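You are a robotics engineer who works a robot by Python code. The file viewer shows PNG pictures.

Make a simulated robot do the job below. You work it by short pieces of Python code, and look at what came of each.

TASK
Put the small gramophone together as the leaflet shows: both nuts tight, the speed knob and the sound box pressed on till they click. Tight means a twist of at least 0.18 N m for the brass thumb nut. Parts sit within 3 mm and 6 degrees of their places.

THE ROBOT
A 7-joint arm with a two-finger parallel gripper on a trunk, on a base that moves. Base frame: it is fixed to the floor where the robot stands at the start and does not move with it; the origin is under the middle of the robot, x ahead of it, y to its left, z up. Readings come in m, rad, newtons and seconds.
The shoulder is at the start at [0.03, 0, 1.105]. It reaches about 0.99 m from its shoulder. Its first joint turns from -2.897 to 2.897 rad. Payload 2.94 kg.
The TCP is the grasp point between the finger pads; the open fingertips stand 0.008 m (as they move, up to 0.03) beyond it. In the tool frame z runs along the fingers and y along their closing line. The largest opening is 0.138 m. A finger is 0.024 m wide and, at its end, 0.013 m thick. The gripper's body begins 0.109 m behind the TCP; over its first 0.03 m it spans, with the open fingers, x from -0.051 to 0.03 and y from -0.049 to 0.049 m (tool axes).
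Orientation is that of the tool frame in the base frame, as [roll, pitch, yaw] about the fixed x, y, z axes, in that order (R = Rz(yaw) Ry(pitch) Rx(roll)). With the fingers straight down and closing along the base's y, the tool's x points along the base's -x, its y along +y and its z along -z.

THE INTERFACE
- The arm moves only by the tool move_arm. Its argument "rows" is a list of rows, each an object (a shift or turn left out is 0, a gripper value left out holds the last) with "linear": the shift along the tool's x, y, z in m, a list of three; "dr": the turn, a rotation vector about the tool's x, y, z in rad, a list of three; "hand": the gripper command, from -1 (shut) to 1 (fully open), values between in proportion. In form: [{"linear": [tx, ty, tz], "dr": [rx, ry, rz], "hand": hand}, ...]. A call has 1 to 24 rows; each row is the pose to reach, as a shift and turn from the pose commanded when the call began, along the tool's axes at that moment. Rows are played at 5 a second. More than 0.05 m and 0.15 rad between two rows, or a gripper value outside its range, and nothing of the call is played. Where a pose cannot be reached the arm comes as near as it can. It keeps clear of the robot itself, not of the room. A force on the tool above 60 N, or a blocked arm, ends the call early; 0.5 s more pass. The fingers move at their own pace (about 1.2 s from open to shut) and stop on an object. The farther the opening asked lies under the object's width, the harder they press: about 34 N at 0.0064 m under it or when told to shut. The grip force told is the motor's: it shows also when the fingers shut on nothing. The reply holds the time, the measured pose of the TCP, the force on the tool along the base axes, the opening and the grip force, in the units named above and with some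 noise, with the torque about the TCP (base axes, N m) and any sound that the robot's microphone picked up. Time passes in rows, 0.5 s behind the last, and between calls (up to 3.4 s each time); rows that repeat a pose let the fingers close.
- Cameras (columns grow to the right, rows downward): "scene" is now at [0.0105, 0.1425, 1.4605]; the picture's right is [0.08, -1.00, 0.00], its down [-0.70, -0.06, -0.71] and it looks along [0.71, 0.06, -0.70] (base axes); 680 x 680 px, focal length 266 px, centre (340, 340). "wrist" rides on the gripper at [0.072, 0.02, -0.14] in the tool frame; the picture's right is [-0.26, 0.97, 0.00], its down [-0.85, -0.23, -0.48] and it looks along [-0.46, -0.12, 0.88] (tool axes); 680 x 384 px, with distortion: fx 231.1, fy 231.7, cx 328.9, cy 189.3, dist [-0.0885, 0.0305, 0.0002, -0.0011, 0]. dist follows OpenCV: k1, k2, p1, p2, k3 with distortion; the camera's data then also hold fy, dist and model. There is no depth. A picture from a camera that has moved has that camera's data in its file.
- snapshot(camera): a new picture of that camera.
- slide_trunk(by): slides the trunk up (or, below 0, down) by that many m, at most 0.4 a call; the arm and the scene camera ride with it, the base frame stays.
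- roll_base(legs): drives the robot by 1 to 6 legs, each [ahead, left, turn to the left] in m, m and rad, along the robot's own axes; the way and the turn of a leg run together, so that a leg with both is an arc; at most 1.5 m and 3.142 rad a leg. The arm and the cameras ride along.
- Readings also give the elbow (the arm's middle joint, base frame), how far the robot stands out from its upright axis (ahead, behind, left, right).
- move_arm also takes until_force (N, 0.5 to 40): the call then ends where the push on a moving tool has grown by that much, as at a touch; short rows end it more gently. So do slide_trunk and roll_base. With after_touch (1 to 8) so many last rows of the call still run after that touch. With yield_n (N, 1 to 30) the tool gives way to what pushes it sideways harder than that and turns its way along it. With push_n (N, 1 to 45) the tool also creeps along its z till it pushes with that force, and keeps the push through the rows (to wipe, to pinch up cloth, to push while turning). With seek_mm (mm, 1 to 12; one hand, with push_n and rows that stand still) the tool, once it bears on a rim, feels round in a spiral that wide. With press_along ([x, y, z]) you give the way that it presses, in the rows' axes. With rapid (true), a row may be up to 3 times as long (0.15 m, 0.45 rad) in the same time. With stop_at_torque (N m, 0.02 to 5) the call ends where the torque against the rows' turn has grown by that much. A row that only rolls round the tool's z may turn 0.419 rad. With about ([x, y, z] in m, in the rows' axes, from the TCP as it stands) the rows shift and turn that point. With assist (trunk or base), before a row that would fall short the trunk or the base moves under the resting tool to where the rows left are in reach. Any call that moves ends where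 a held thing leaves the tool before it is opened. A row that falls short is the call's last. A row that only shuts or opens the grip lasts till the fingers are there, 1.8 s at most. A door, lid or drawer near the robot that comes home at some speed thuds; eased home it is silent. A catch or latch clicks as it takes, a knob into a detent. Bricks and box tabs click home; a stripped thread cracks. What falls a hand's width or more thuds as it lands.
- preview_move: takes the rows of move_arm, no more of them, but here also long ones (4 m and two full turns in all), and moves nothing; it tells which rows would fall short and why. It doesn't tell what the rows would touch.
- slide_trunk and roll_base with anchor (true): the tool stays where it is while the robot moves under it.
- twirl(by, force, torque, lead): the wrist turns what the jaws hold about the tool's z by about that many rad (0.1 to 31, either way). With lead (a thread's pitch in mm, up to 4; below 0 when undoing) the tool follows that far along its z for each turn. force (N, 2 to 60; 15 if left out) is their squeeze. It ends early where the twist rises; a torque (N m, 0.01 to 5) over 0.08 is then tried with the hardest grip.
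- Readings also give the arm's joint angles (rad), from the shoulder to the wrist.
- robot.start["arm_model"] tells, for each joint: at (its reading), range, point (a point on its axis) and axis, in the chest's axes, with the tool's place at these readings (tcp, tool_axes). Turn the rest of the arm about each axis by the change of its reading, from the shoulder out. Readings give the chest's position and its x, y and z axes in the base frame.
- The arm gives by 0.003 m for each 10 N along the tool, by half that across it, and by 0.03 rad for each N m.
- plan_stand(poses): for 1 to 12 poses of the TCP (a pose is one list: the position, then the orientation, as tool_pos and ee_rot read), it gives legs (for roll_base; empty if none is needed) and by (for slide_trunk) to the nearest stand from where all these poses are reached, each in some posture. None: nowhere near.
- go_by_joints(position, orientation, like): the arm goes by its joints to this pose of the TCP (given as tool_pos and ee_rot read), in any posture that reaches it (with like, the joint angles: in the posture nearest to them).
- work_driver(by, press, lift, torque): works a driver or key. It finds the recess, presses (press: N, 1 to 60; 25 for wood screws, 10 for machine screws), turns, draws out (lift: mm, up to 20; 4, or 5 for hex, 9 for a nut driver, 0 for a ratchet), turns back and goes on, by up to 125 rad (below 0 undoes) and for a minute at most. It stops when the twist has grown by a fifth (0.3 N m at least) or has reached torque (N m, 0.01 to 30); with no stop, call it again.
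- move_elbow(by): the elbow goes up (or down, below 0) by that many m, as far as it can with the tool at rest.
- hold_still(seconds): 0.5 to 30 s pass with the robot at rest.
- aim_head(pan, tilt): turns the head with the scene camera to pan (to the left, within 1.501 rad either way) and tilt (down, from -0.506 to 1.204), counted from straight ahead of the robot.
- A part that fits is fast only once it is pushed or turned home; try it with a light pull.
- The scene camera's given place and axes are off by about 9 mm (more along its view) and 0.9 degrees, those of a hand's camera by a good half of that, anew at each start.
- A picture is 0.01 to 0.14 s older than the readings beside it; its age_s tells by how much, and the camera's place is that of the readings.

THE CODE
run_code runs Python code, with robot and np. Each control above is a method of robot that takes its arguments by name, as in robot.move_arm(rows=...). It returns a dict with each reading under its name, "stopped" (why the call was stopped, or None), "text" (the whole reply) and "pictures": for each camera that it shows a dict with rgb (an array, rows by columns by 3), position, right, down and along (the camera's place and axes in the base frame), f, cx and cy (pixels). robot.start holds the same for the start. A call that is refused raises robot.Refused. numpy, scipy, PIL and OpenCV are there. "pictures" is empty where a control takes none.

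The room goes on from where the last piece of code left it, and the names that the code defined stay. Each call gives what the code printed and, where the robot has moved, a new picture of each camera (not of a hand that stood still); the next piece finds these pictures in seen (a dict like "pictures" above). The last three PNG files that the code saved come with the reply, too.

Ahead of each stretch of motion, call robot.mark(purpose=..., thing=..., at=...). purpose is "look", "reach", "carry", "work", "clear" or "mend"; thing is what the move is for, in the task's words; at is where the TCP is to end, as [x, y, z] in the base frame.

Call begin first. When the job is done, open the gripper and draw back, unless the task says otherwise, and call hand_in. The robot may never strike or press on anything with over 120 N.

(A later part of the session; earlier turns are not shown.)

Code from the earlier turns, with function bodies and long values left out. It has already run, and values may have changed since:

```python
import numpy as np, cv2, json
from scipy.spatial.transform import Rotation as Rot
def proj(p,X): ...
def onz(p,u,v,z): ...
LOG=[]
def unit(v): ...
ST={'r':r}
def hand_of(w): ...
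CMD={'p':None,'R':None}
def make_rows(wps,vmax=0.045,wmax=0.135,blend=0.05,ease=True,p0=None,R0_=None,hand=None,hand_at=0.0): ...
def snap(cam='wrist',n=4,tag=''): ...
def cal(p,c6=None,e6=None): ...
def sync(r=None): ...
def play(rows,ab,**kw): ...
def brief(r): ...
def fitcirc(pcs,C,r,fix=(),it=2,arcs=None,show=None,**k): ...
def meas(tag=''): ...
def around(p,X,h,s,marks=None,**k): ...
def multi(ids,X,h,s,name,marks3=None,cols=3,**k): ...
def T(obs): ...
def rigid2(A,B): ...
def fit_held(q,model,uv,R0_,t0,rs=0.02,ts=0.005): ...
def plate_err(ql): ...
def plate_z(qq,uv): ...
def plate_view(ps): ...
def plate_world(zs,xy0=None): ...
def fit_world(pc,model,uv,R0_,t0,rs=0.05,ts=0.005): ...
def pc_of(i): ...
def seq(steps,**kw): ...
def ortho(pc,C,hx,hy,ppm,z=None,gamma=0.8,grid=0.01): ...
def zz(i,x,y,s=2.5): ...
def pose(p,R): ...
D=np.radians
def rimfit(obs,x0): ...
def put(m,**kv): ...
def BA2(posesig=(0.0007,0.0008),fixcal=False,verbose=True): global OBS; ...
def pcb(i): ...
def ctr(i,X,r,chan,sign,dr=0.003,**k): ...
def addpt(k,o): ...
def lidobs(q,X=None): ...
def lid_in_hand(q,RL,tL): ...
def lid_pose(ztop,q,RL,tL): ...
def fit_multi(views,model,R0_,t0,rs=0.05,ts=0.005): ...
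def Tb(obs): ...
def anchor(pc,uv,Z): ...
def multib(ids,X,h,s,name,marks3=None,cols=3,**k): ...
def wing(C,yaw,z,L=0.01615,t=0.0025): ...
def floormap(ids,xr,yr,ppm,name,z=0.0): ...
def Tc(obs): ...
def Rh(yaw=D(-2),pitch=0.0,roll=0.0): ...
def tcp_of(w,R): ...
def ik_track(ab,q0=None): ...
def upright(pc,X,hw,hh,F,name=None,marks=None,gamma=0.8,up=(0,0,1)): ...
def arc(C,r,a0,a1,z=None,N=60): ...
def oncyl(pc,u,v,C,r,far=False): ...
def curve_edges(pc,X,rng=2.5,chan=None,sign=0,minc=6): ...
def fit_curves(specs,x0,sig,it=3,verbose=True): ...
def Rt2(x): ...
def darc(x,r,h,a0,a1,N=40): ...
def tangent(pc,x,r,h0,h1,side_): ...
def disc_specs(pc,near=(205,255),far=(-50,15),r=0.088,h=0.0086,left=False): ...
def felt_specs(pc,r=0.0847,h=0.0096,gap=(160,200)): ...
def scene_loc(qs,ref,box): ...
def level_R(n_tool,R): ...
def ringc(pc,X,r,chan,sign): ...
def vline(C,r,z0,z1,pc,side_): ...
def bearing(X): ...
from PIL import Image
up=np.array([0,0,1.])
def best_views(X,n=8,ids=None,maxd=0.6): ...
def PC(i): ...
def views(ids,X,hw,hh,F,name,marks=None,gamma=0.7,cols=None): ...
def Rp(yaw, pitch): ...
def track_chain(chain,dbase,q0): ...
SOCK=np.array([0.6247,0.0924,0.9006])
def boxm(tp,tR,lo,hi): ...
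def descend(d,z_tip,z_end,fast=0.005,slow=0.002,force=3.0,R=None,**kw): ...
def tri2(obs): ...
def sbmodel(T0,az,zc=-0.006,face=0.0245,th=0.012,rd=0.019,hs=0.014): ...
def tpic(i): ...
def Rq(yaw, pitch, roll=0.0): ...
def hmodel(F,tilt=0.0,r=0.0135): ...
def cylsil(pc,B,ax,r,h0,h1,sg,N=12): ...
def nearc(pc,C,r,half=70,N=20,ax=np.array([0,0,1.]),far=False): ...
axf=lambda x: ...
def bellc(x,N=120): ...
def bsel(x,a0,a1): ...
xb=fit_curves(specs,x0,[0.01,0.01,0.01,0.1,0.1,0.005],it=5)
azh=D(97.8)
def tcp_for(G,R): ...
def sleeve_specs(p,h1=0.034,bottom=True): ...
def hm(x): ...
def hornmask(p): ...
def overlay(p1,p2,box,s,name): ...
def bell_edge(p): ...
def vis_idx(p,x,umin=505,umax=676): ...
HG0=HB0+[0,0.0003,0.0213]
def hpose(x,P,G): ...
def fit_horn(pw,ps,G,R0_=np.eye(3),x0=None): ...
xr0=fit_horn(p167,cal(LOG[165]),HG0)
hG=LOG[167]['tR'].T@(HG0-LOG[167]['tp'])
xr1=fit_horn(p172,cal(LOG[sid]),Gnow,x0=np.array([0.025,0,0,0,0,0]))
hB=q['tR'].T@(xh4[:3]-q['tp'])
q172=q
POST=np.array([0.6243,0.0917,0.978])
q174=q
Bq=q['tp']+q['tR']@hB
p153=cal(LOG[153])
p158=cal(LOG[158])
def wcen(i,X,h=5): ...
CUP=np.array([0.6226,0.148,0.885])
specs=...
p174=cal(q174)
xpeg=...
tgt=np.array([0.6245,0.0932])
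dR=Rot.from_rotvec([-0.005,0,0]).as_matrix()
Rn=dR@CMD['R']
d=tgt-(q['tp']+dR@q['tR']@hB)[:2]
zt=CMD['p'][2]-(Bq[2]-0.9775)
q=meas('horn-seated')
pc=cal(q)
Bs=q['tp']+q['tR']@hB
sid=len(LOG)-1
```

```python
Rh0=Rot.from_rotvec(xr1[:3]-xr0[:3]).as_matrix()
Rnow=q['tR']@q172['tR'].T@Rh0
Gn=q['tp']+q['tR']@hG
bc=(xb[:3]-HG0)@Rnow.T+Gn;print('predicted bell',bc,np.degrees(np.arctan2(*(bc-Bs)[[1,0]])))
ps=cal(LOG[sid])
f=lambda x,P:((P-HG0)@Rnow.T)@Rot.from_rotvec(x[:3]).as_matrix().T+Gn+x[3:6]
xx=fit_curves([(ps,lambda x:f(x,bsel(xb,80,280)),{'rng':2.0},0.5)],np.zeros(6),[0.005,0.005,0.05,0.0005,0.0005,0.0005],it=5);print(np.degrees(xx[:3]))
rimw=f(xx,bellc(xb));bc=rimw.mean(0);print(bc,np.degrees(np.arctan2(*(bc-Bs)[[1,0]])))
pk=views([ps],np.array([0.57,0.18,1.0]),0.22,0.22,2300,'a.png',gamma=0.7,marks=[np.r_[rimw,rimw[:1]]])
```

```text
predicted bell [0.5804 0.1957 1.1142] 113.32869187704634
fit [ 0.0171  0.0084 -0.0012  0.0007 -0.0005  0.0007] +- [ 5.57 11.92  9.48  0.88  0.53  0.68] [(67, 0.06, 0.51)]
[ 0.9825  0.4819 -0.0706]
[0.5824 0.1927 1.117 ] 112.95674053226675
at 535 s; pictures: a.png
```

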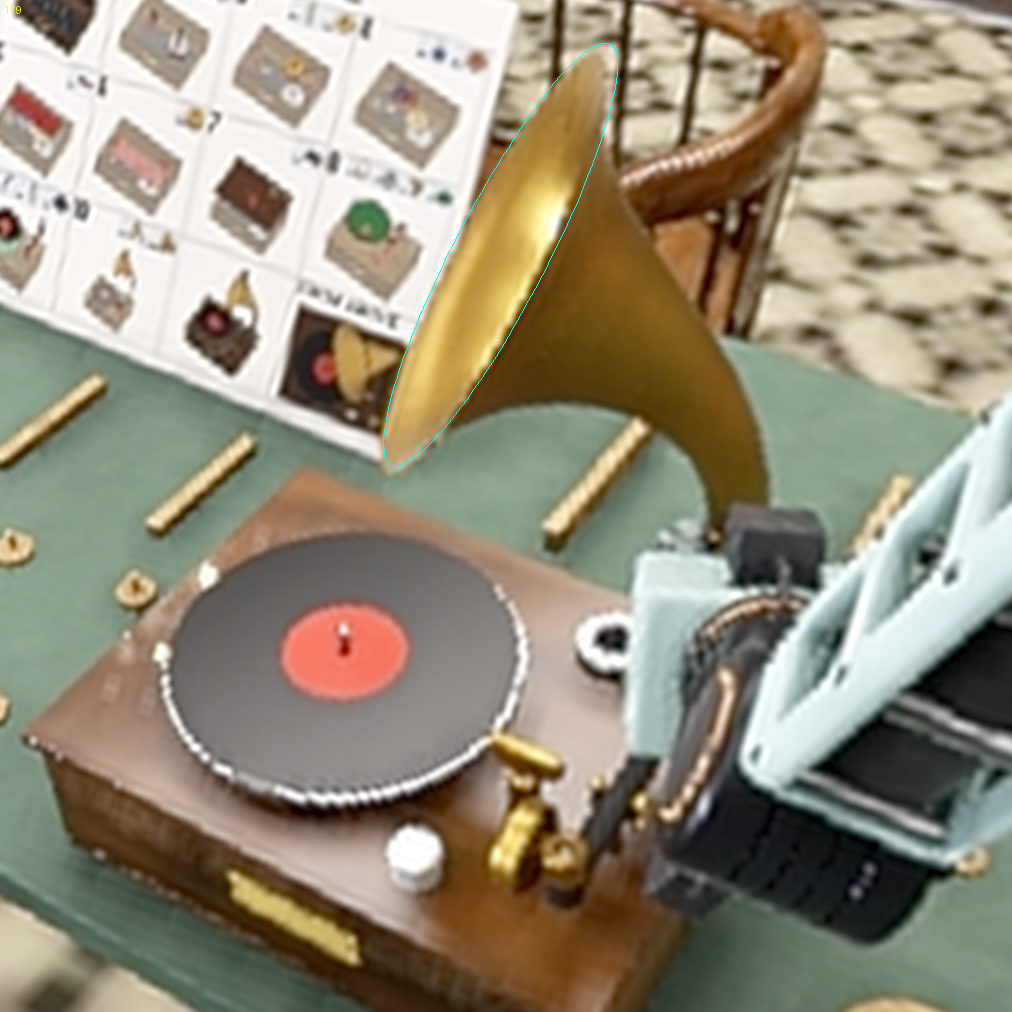

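```python
robot.mark(purpose="clear",thing="horn",at=[0.54,-0.13,1.04])
r=robot.move_arm(rows=[{'hand':hand_of(w_)} for w_ in (0.030,0.0335,0.037,0.048)]);ST['r']=r;brief(r)
q=meas('horn-released');pc=cal(q);print(q['id'])
pk=views([178,q['id']],np.r_[SOCK[:2],0.945],0.05,0.06,8000,'a.png',gamma=0.55)
p0=CMD['p'].copy();Rz_=CMD['R'][:,2]
Rfin=Rp(D(8),D(30))
wps=[(p0-Rz_*0.045,CMD['R'],0.012),(np.array([0.575,-0.03,1.03]),Rp(D(17),D(30)),0.04),(np.array([0.585,-0.16,1.05]),Rfin)]
rows,ab=make_rows(wps,vmax=0.03);print(len(rows),robot.preview_move(rows=rows)['text']);tr=ik_track(ab)
for (p_,R_),t_ in zip(ab,tr): print(p_,np.round(t_,2))
```

```text
tool_pos=[0.6111, 0.0863, 0.9739] | ee_rot=[3.113, 1.05, -2.758] | ft_force=[0.6, 0.4, -0.3] | torque=[0.01, 0.02, 0.01] | gripper_width=0.0484 | grip_force=0.1 | joint angles=[-0.206, 0.435, 0.463, 2.379, 0.428, -0.757, -0.36]
   >> mean force: [0.07, 0.15, -0.09]
pic 180 at [0.6114 0.087  0.9738] | minus old cmd: pic [0.2 0.9 0.2] read [-0.6 -0.4 -0. ] fk [-0.6  0.5 -0.6] rot [ 1.7 -3.1  0.1] tilt [792.8 352.9]
180
12 would fall short: row 5, 6, 7, 8, 9, 10, 11, 12 (row 5: joint 4 at its end (1 is at the shoulder); short by 0.019 m and 0.017 rad; the last pose is in reach with the trunk moved by -0.1 m; with assist the robot looks for a place from which the rows are in reach)
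[0.6027 0.0831 0.9793] [-0.2   0.4   0.47  2.41  0.43 -0.75 -0.35  0.  ]
[0.5853 0.0753 0.9903] [-0.19  0.33  0.49  2.46  0.44 -0.74 -0.33  0.  ]
[0.5757 0.0543 1.0019] [-0.16  0.25  0.49  2.52  0.43 -0.71 -0.3   0.  ]
[0.5755 0.0281 1.0106] [-0.11  0.19  0.48  2.56  0.4  -0.67 -0.27  0.  ]
[0.5753 0.002  1.0193] [-0.07  0.12  0.46  2.57  0.35 -0.64 -0.22  0.02]
[ 0.5756 -0.0245  1.0269] [-0.02  0.06  0.44  2.57  0.28 -0.6  -0.17  0.05]
[ 0.5768 -0.0514  1.0329] [ 0.03  0.01  0.41  2.57  0.2  -0.56 -0.11  0.07]
[ 0.5787 -0.0785  1.0375] [ 0.07 -0.03  0.37  2.57  0.11 -0.54 -0.05  0.09]
[ 0.5808 -0.1057  1.0416] [ 0.11 -0.06  0.32  2.57  0.01 -0.52  0.02  0.1 ]
[ 0.5829 -0.1328  1.0458] [ 0.15 -0.08  0.26  2.57 -0.1  -0.5   0.08  0.11]
[ 0.5843 -0.1509  1.0486] [ 0.17 -0.09  0.23  2.57 -0.17 -0.49  0.13  0.11]
[ 0.585 -0.16   1.05 ] [ 0.18 -0.1   0.21  2.57 -0.2  -0.49  0.15  0.1 ]
at 536 s; pictures: scene, wrist, a.png
```

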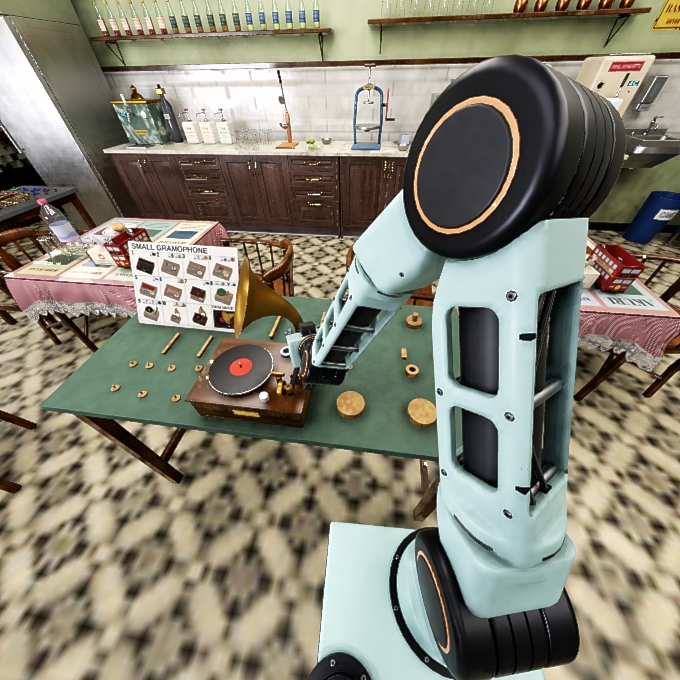

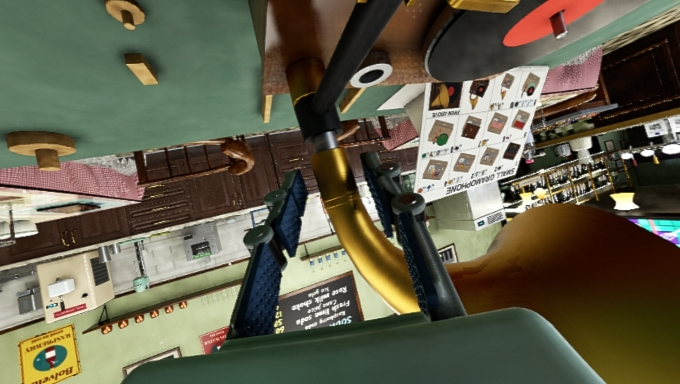

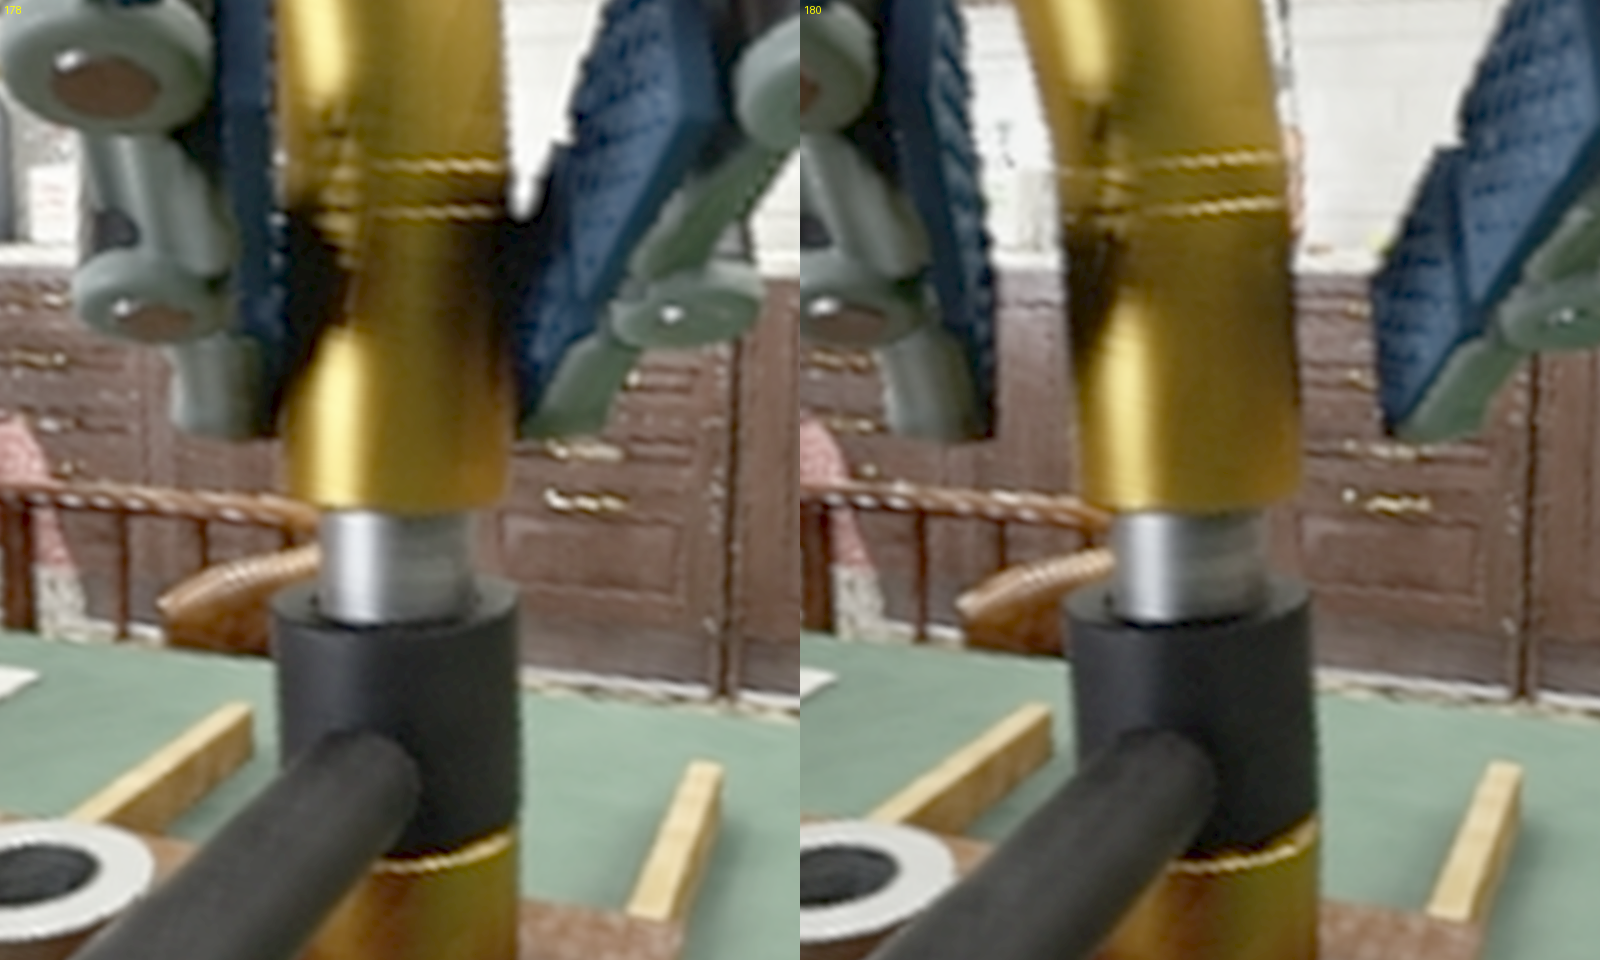

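```python
pend=p0-Rz_*0.045
robot.mark(purpose="clear",thing="horn",at=(pend+[-0.19,-0.08,0]).tolist())
rows,ab=make_rows([(pend,CMD['R'])],vmax=0.012);pv=robot.preview_move(rows=rows)['text'];print(pv)
assert 'every row' in pv
r=play(rows,ab,until_force=4)
assert not r['stopped']
r=robot.roll_base(legs=[[-0.19,-0.08,0.0]]);ST['r']=r;brief(r);sync()
q=meas('final');pc=cal(q);print(q['id'])
s_=snap('scene',6,'final');sid=len(LOG)-1
pk=views([q['id']],np.array([0.55,0.17,0.98]),0.22,0.16,4000,'a.png',gamma=0.6)
pk2=views([cal(LOG[sid])],np.array([0.56,0.18,0.98]),0.25,0.25,2200,'b.png',gamma=0.75)
```

```text
every row is in reach
tool_pos=[0.5747, 0.0727, 0.9968] | ee_rot=[3.111, 1.05, -2.758] | ft_force=[-0.5, 0.0, 0.0] | torque=[0.02, 0.0, 0.02] | gripper_width=0.0484 | grip_force=0.1 | joint angles=[-0.204, 0.295, 0.489, 2.492, 0.461, -0.735, -0.323]
tool_pos=[0.3844, -0.0082, 0.9962] | ee_rot=[3.113, 1.05, -2.758] | ft_force=[-0.1, 0.8, 0.0] | torque=[0.02, 0.0, -0.01] | gripper_width=0.0484 | grip_force=0.1 | joint angles=[-0.204, 0.297, 0.489, 2.492, 0.459, -0.735, -0.323]
pic 181 at [ 0.3846 -0.0087  0.9963] | minus old cmd: pic [ 0.3 -0.4 -0.1] read [-0.3  0.4  0.1] fk [-0.7 -0.3  0.8] rot [0. 0. 0.] tilt [792.3 351.6]
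181
at 541 s; pictures: scene, wrist, a.png, b.png
```

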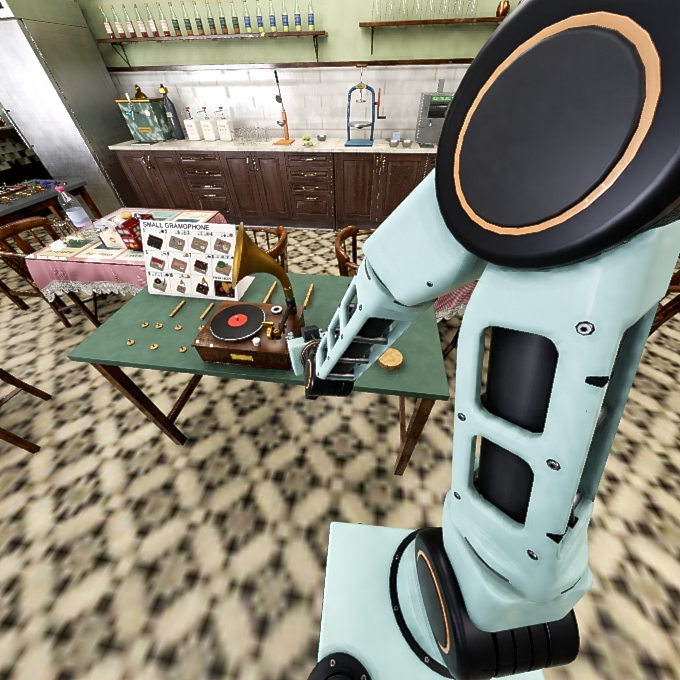

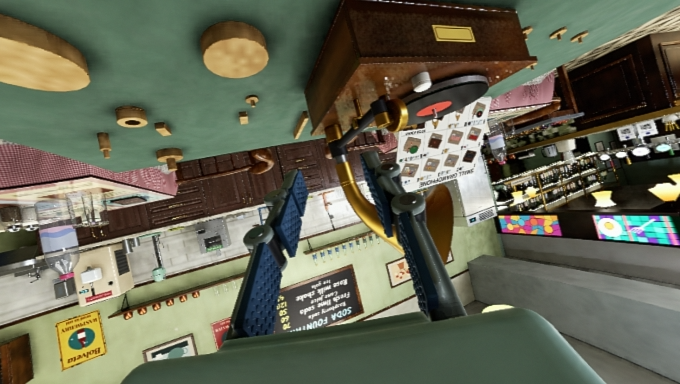

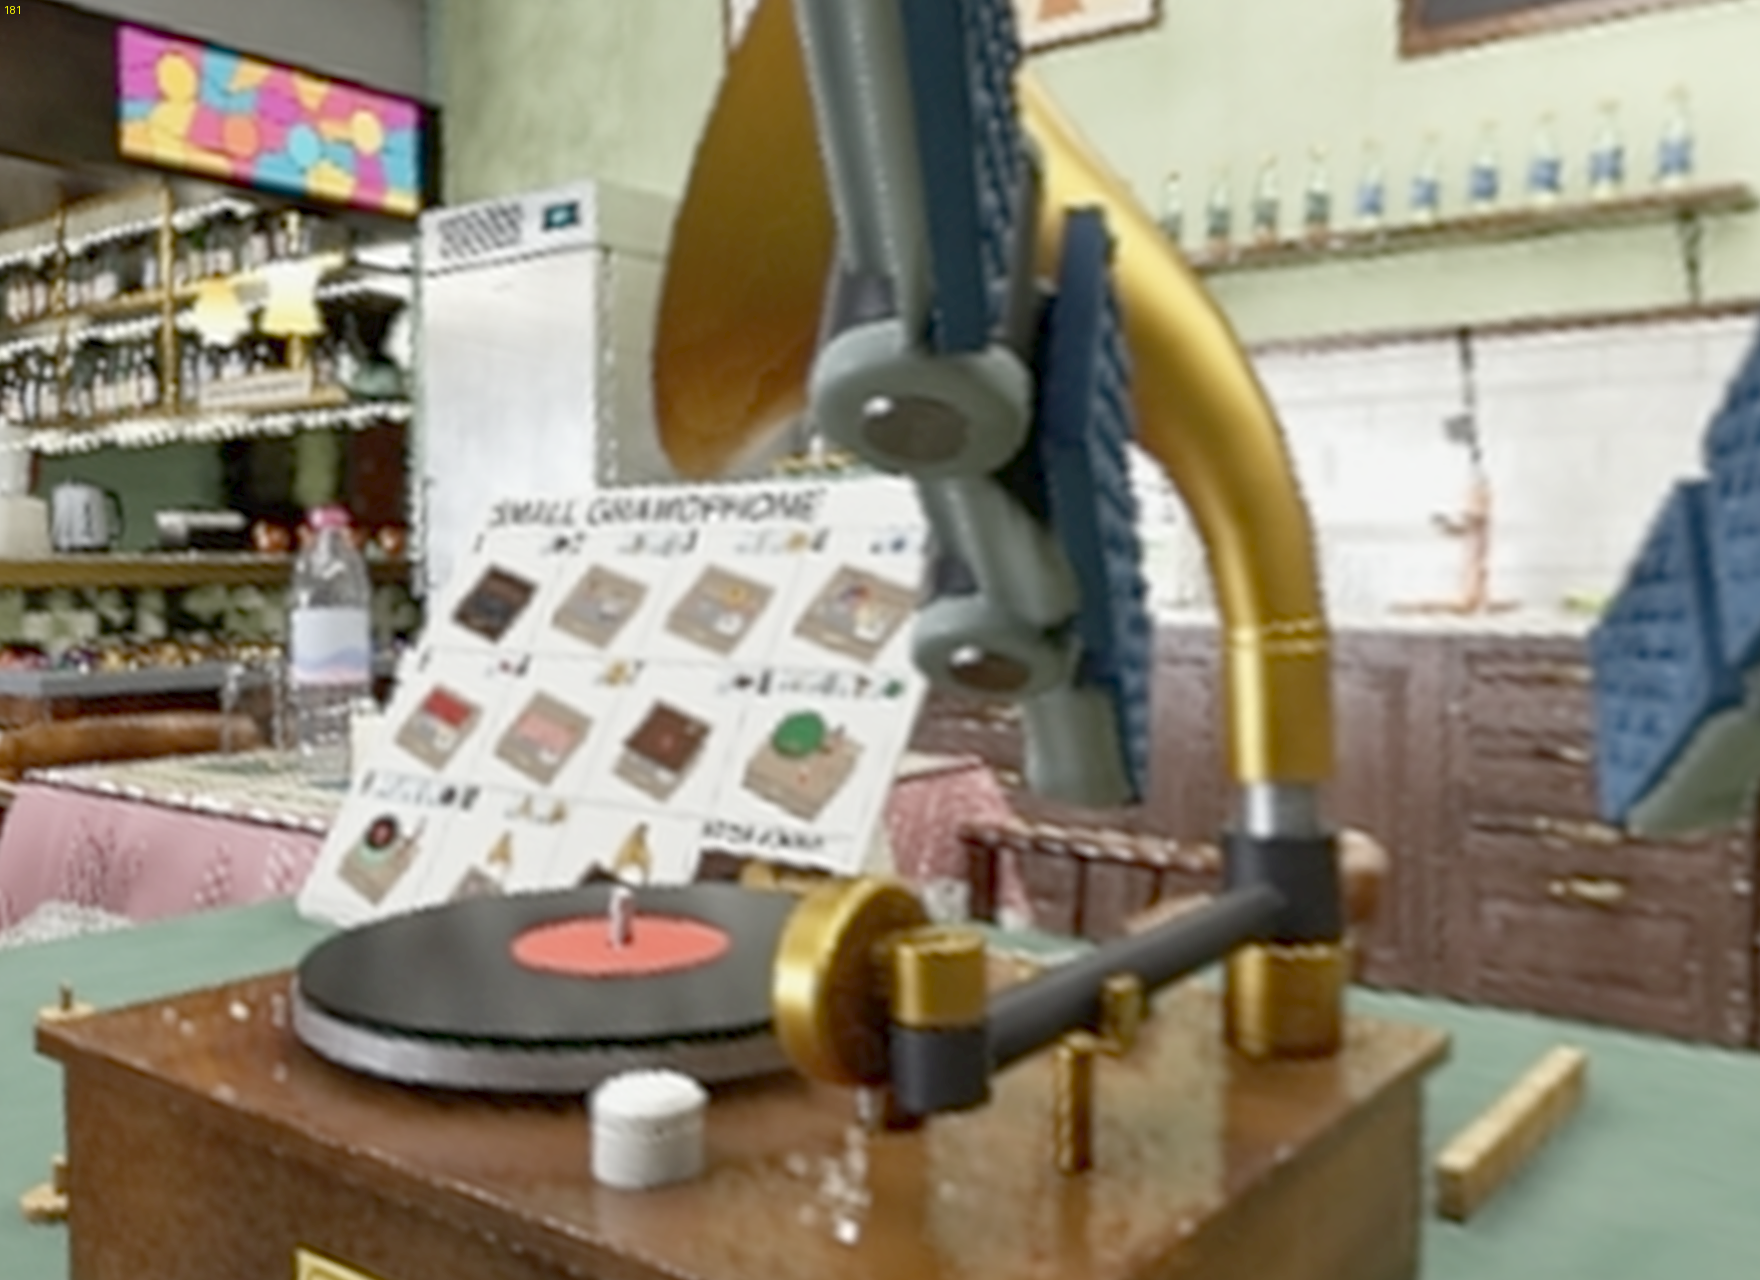

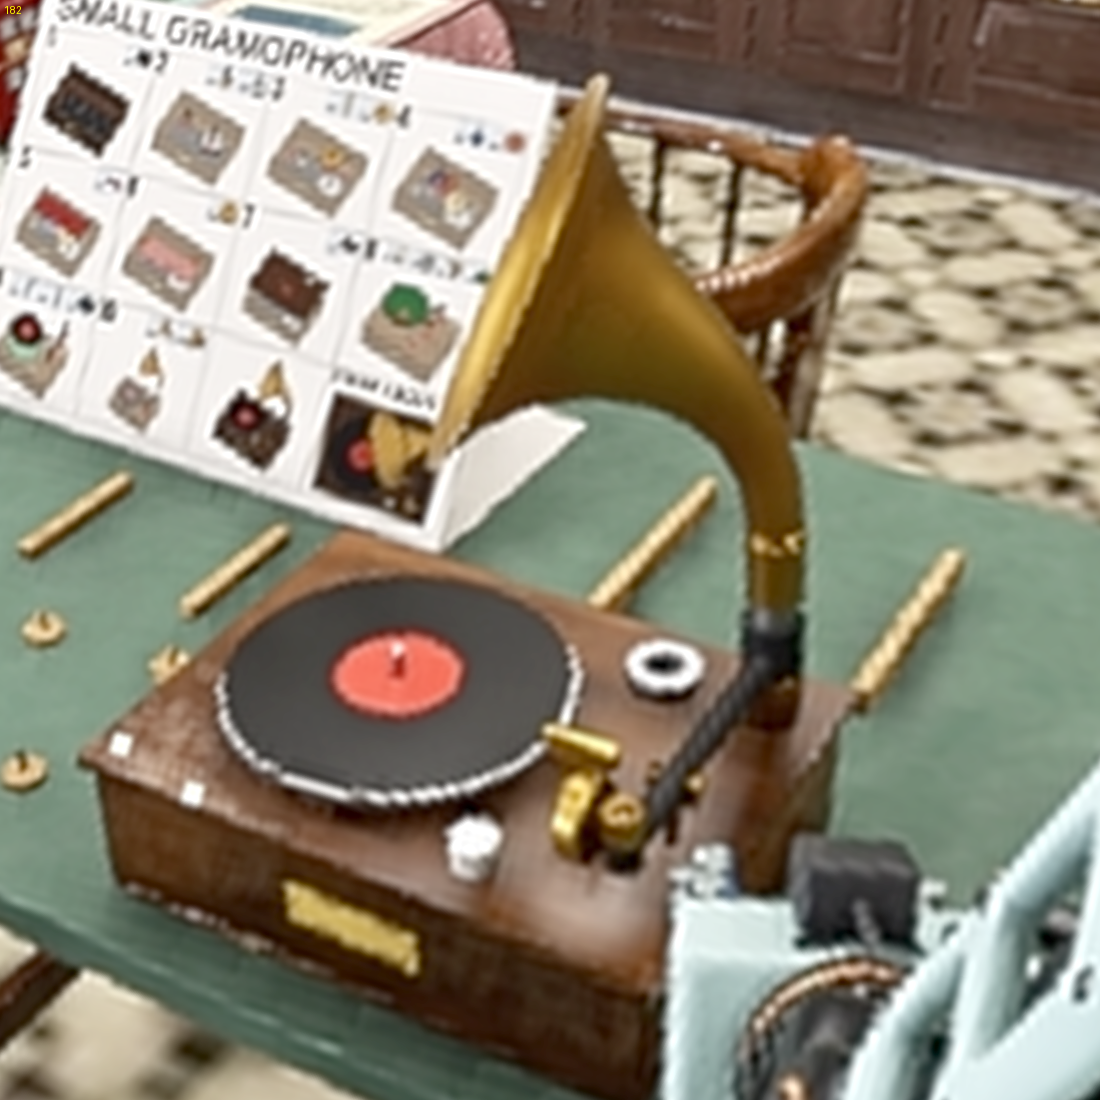

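```python
ps=cal(LOG[sid])
f=lambda x,P:((P-HG0)@Rnow.T)@Rot.from_rotvec(x[:3]).as_matrix().T+Gn+x[3:6]
x0=np.r_[np.array([-0.92,-0.39,0])*D(2.8),-0.0007,0.0017,0]
xx=fit_curves([(ps,lambda x:f(x,bsel(xb,95,265)),{'rng':2.0},0.5),(pc,lambda x:f(x,bsel(xb,255,370)),{'rng':3.0},0.5),(cal(LOG[180]),lambda x:f(x,bsel(xb,205,240)),{'rng':3.0},0.7)],x0,[0.03,0.03,0.05,0.001,0.001,0.001],it=6)
Rf=Rot.from_rotvec(xx[:3]).as_matrix()@Rnow
axn=Rf@unit(np.array([0.0005,0.022,1]));dirn=Rf@np.array([np.cos(azh),np.sin(azh),0])
print('lean deg',np.degrees(np.arccos(axn[2])),'direction',np.degrees(np.arctan2(dirn[1],dirn[0])))
p163=cal(LOG[163]);St=np.array([0.4662,0.0972,0.930])
xs9=fitcirc([p163],St,0.009,fix='z',chan=[1,1,-2],sign=-1,dr=0.002,arcs=[[(150,390)]])
pk=views([163,q['id']],St+[0,0.01,-0.008],0.035,0.035,12000,'a.png',gamma=0.6,marks=sbmodel(xs9[:3],D(88),-0.009,0.024,hs=0.014))
Image.fromarray(LOG[176]['rgb'][230:480,30:500]).resize((1880,1000),Image.LANCZOS).save('b.png')
```

```text
fit [-0.0664 -0.0329 -0.006  -0.0006  0.0009 -0.0006] +- [ 5.36 11.38  6.57  0.91  0.58  0.42] [(56, -0.02, 0.46), (37, 0.02, 0.51), (12, -0.05, 0.26)]
lean deg 4.125309107294558 direction 112.55676578819217
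circle [0.4667 0.0976 0.93   0.0092] n [80] mad mm 0.08
at 541 s; pictures: a.png, b.png
```

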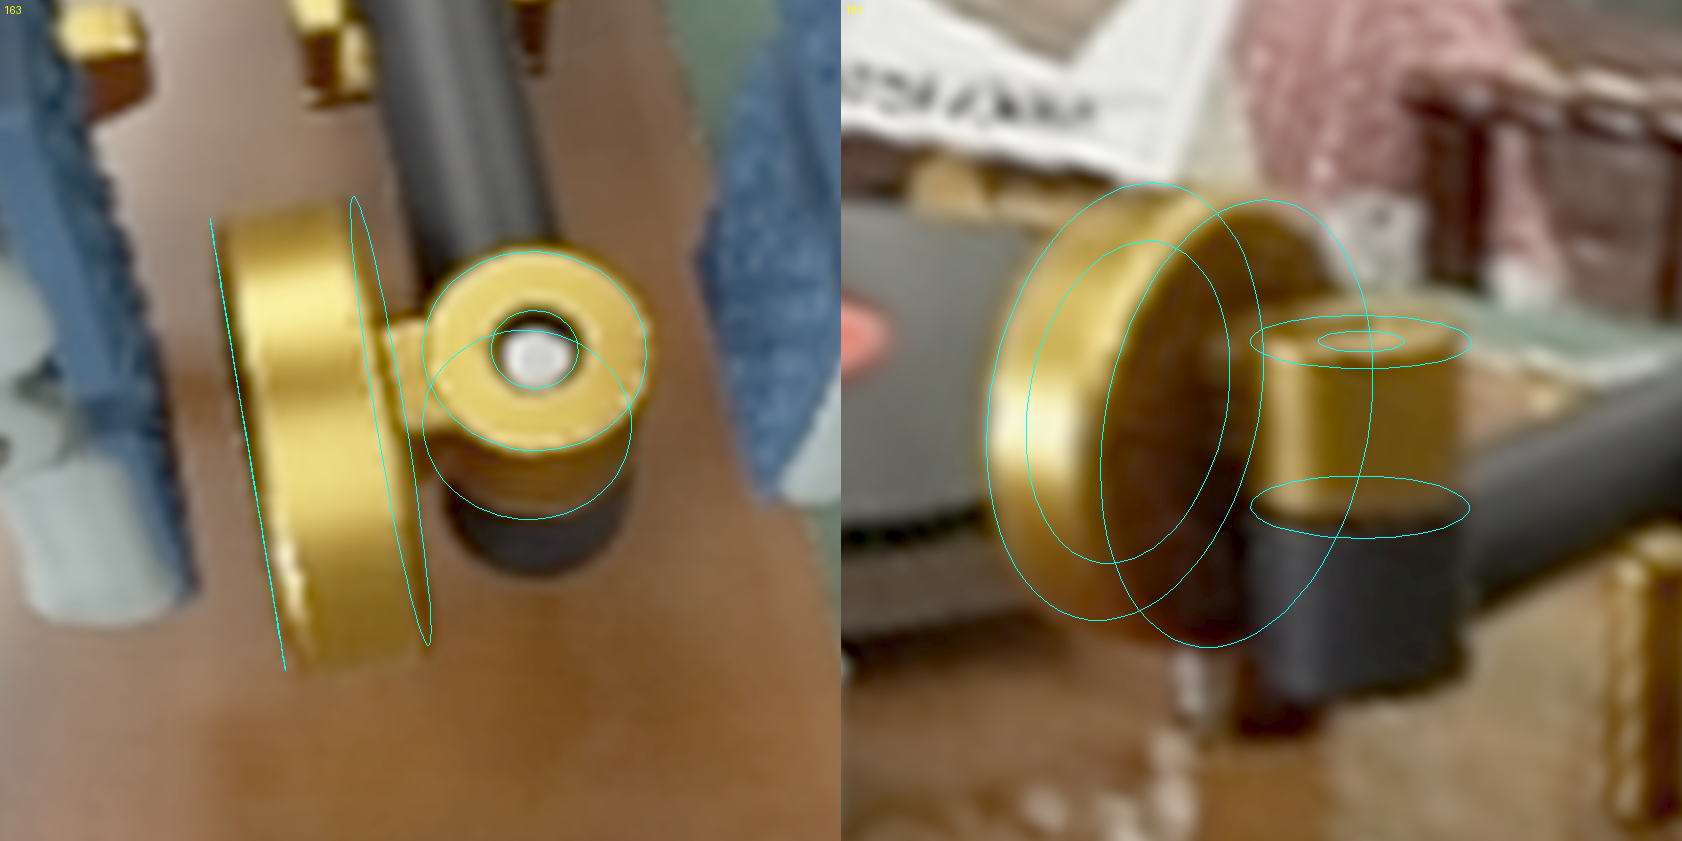

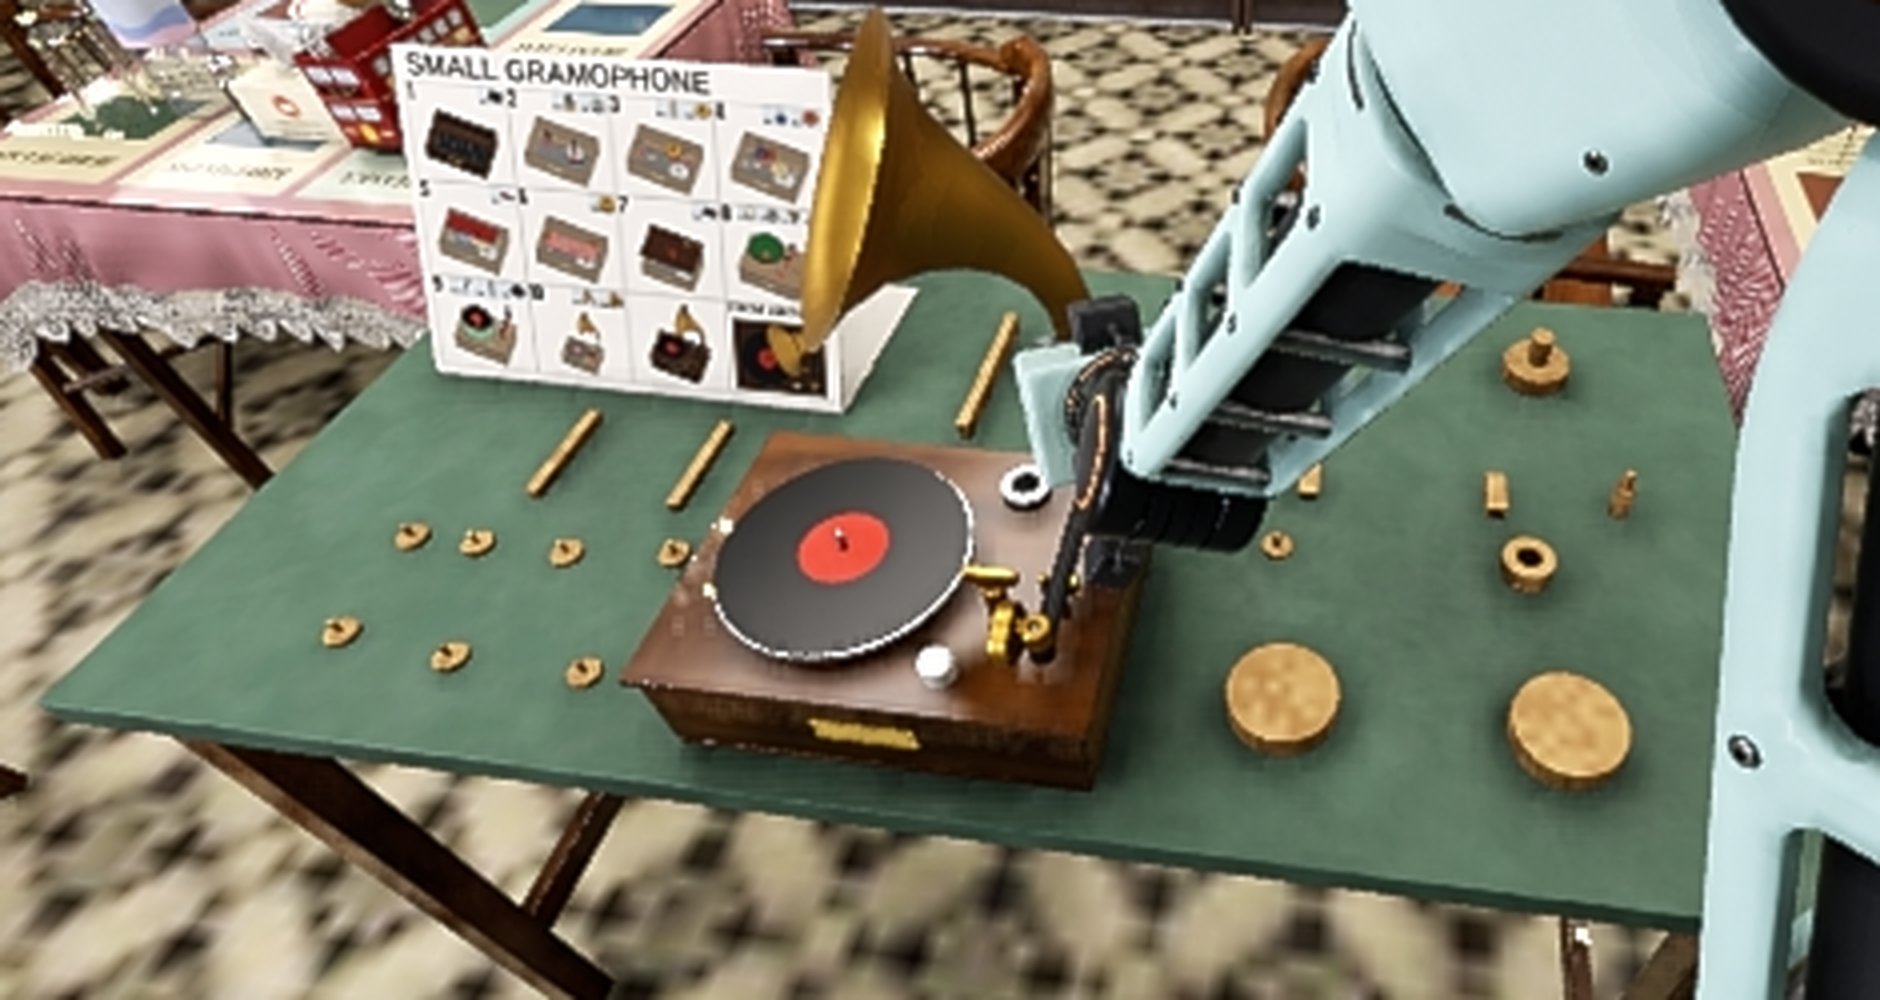

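Request:
hand_in()

```text
Handed in.
```

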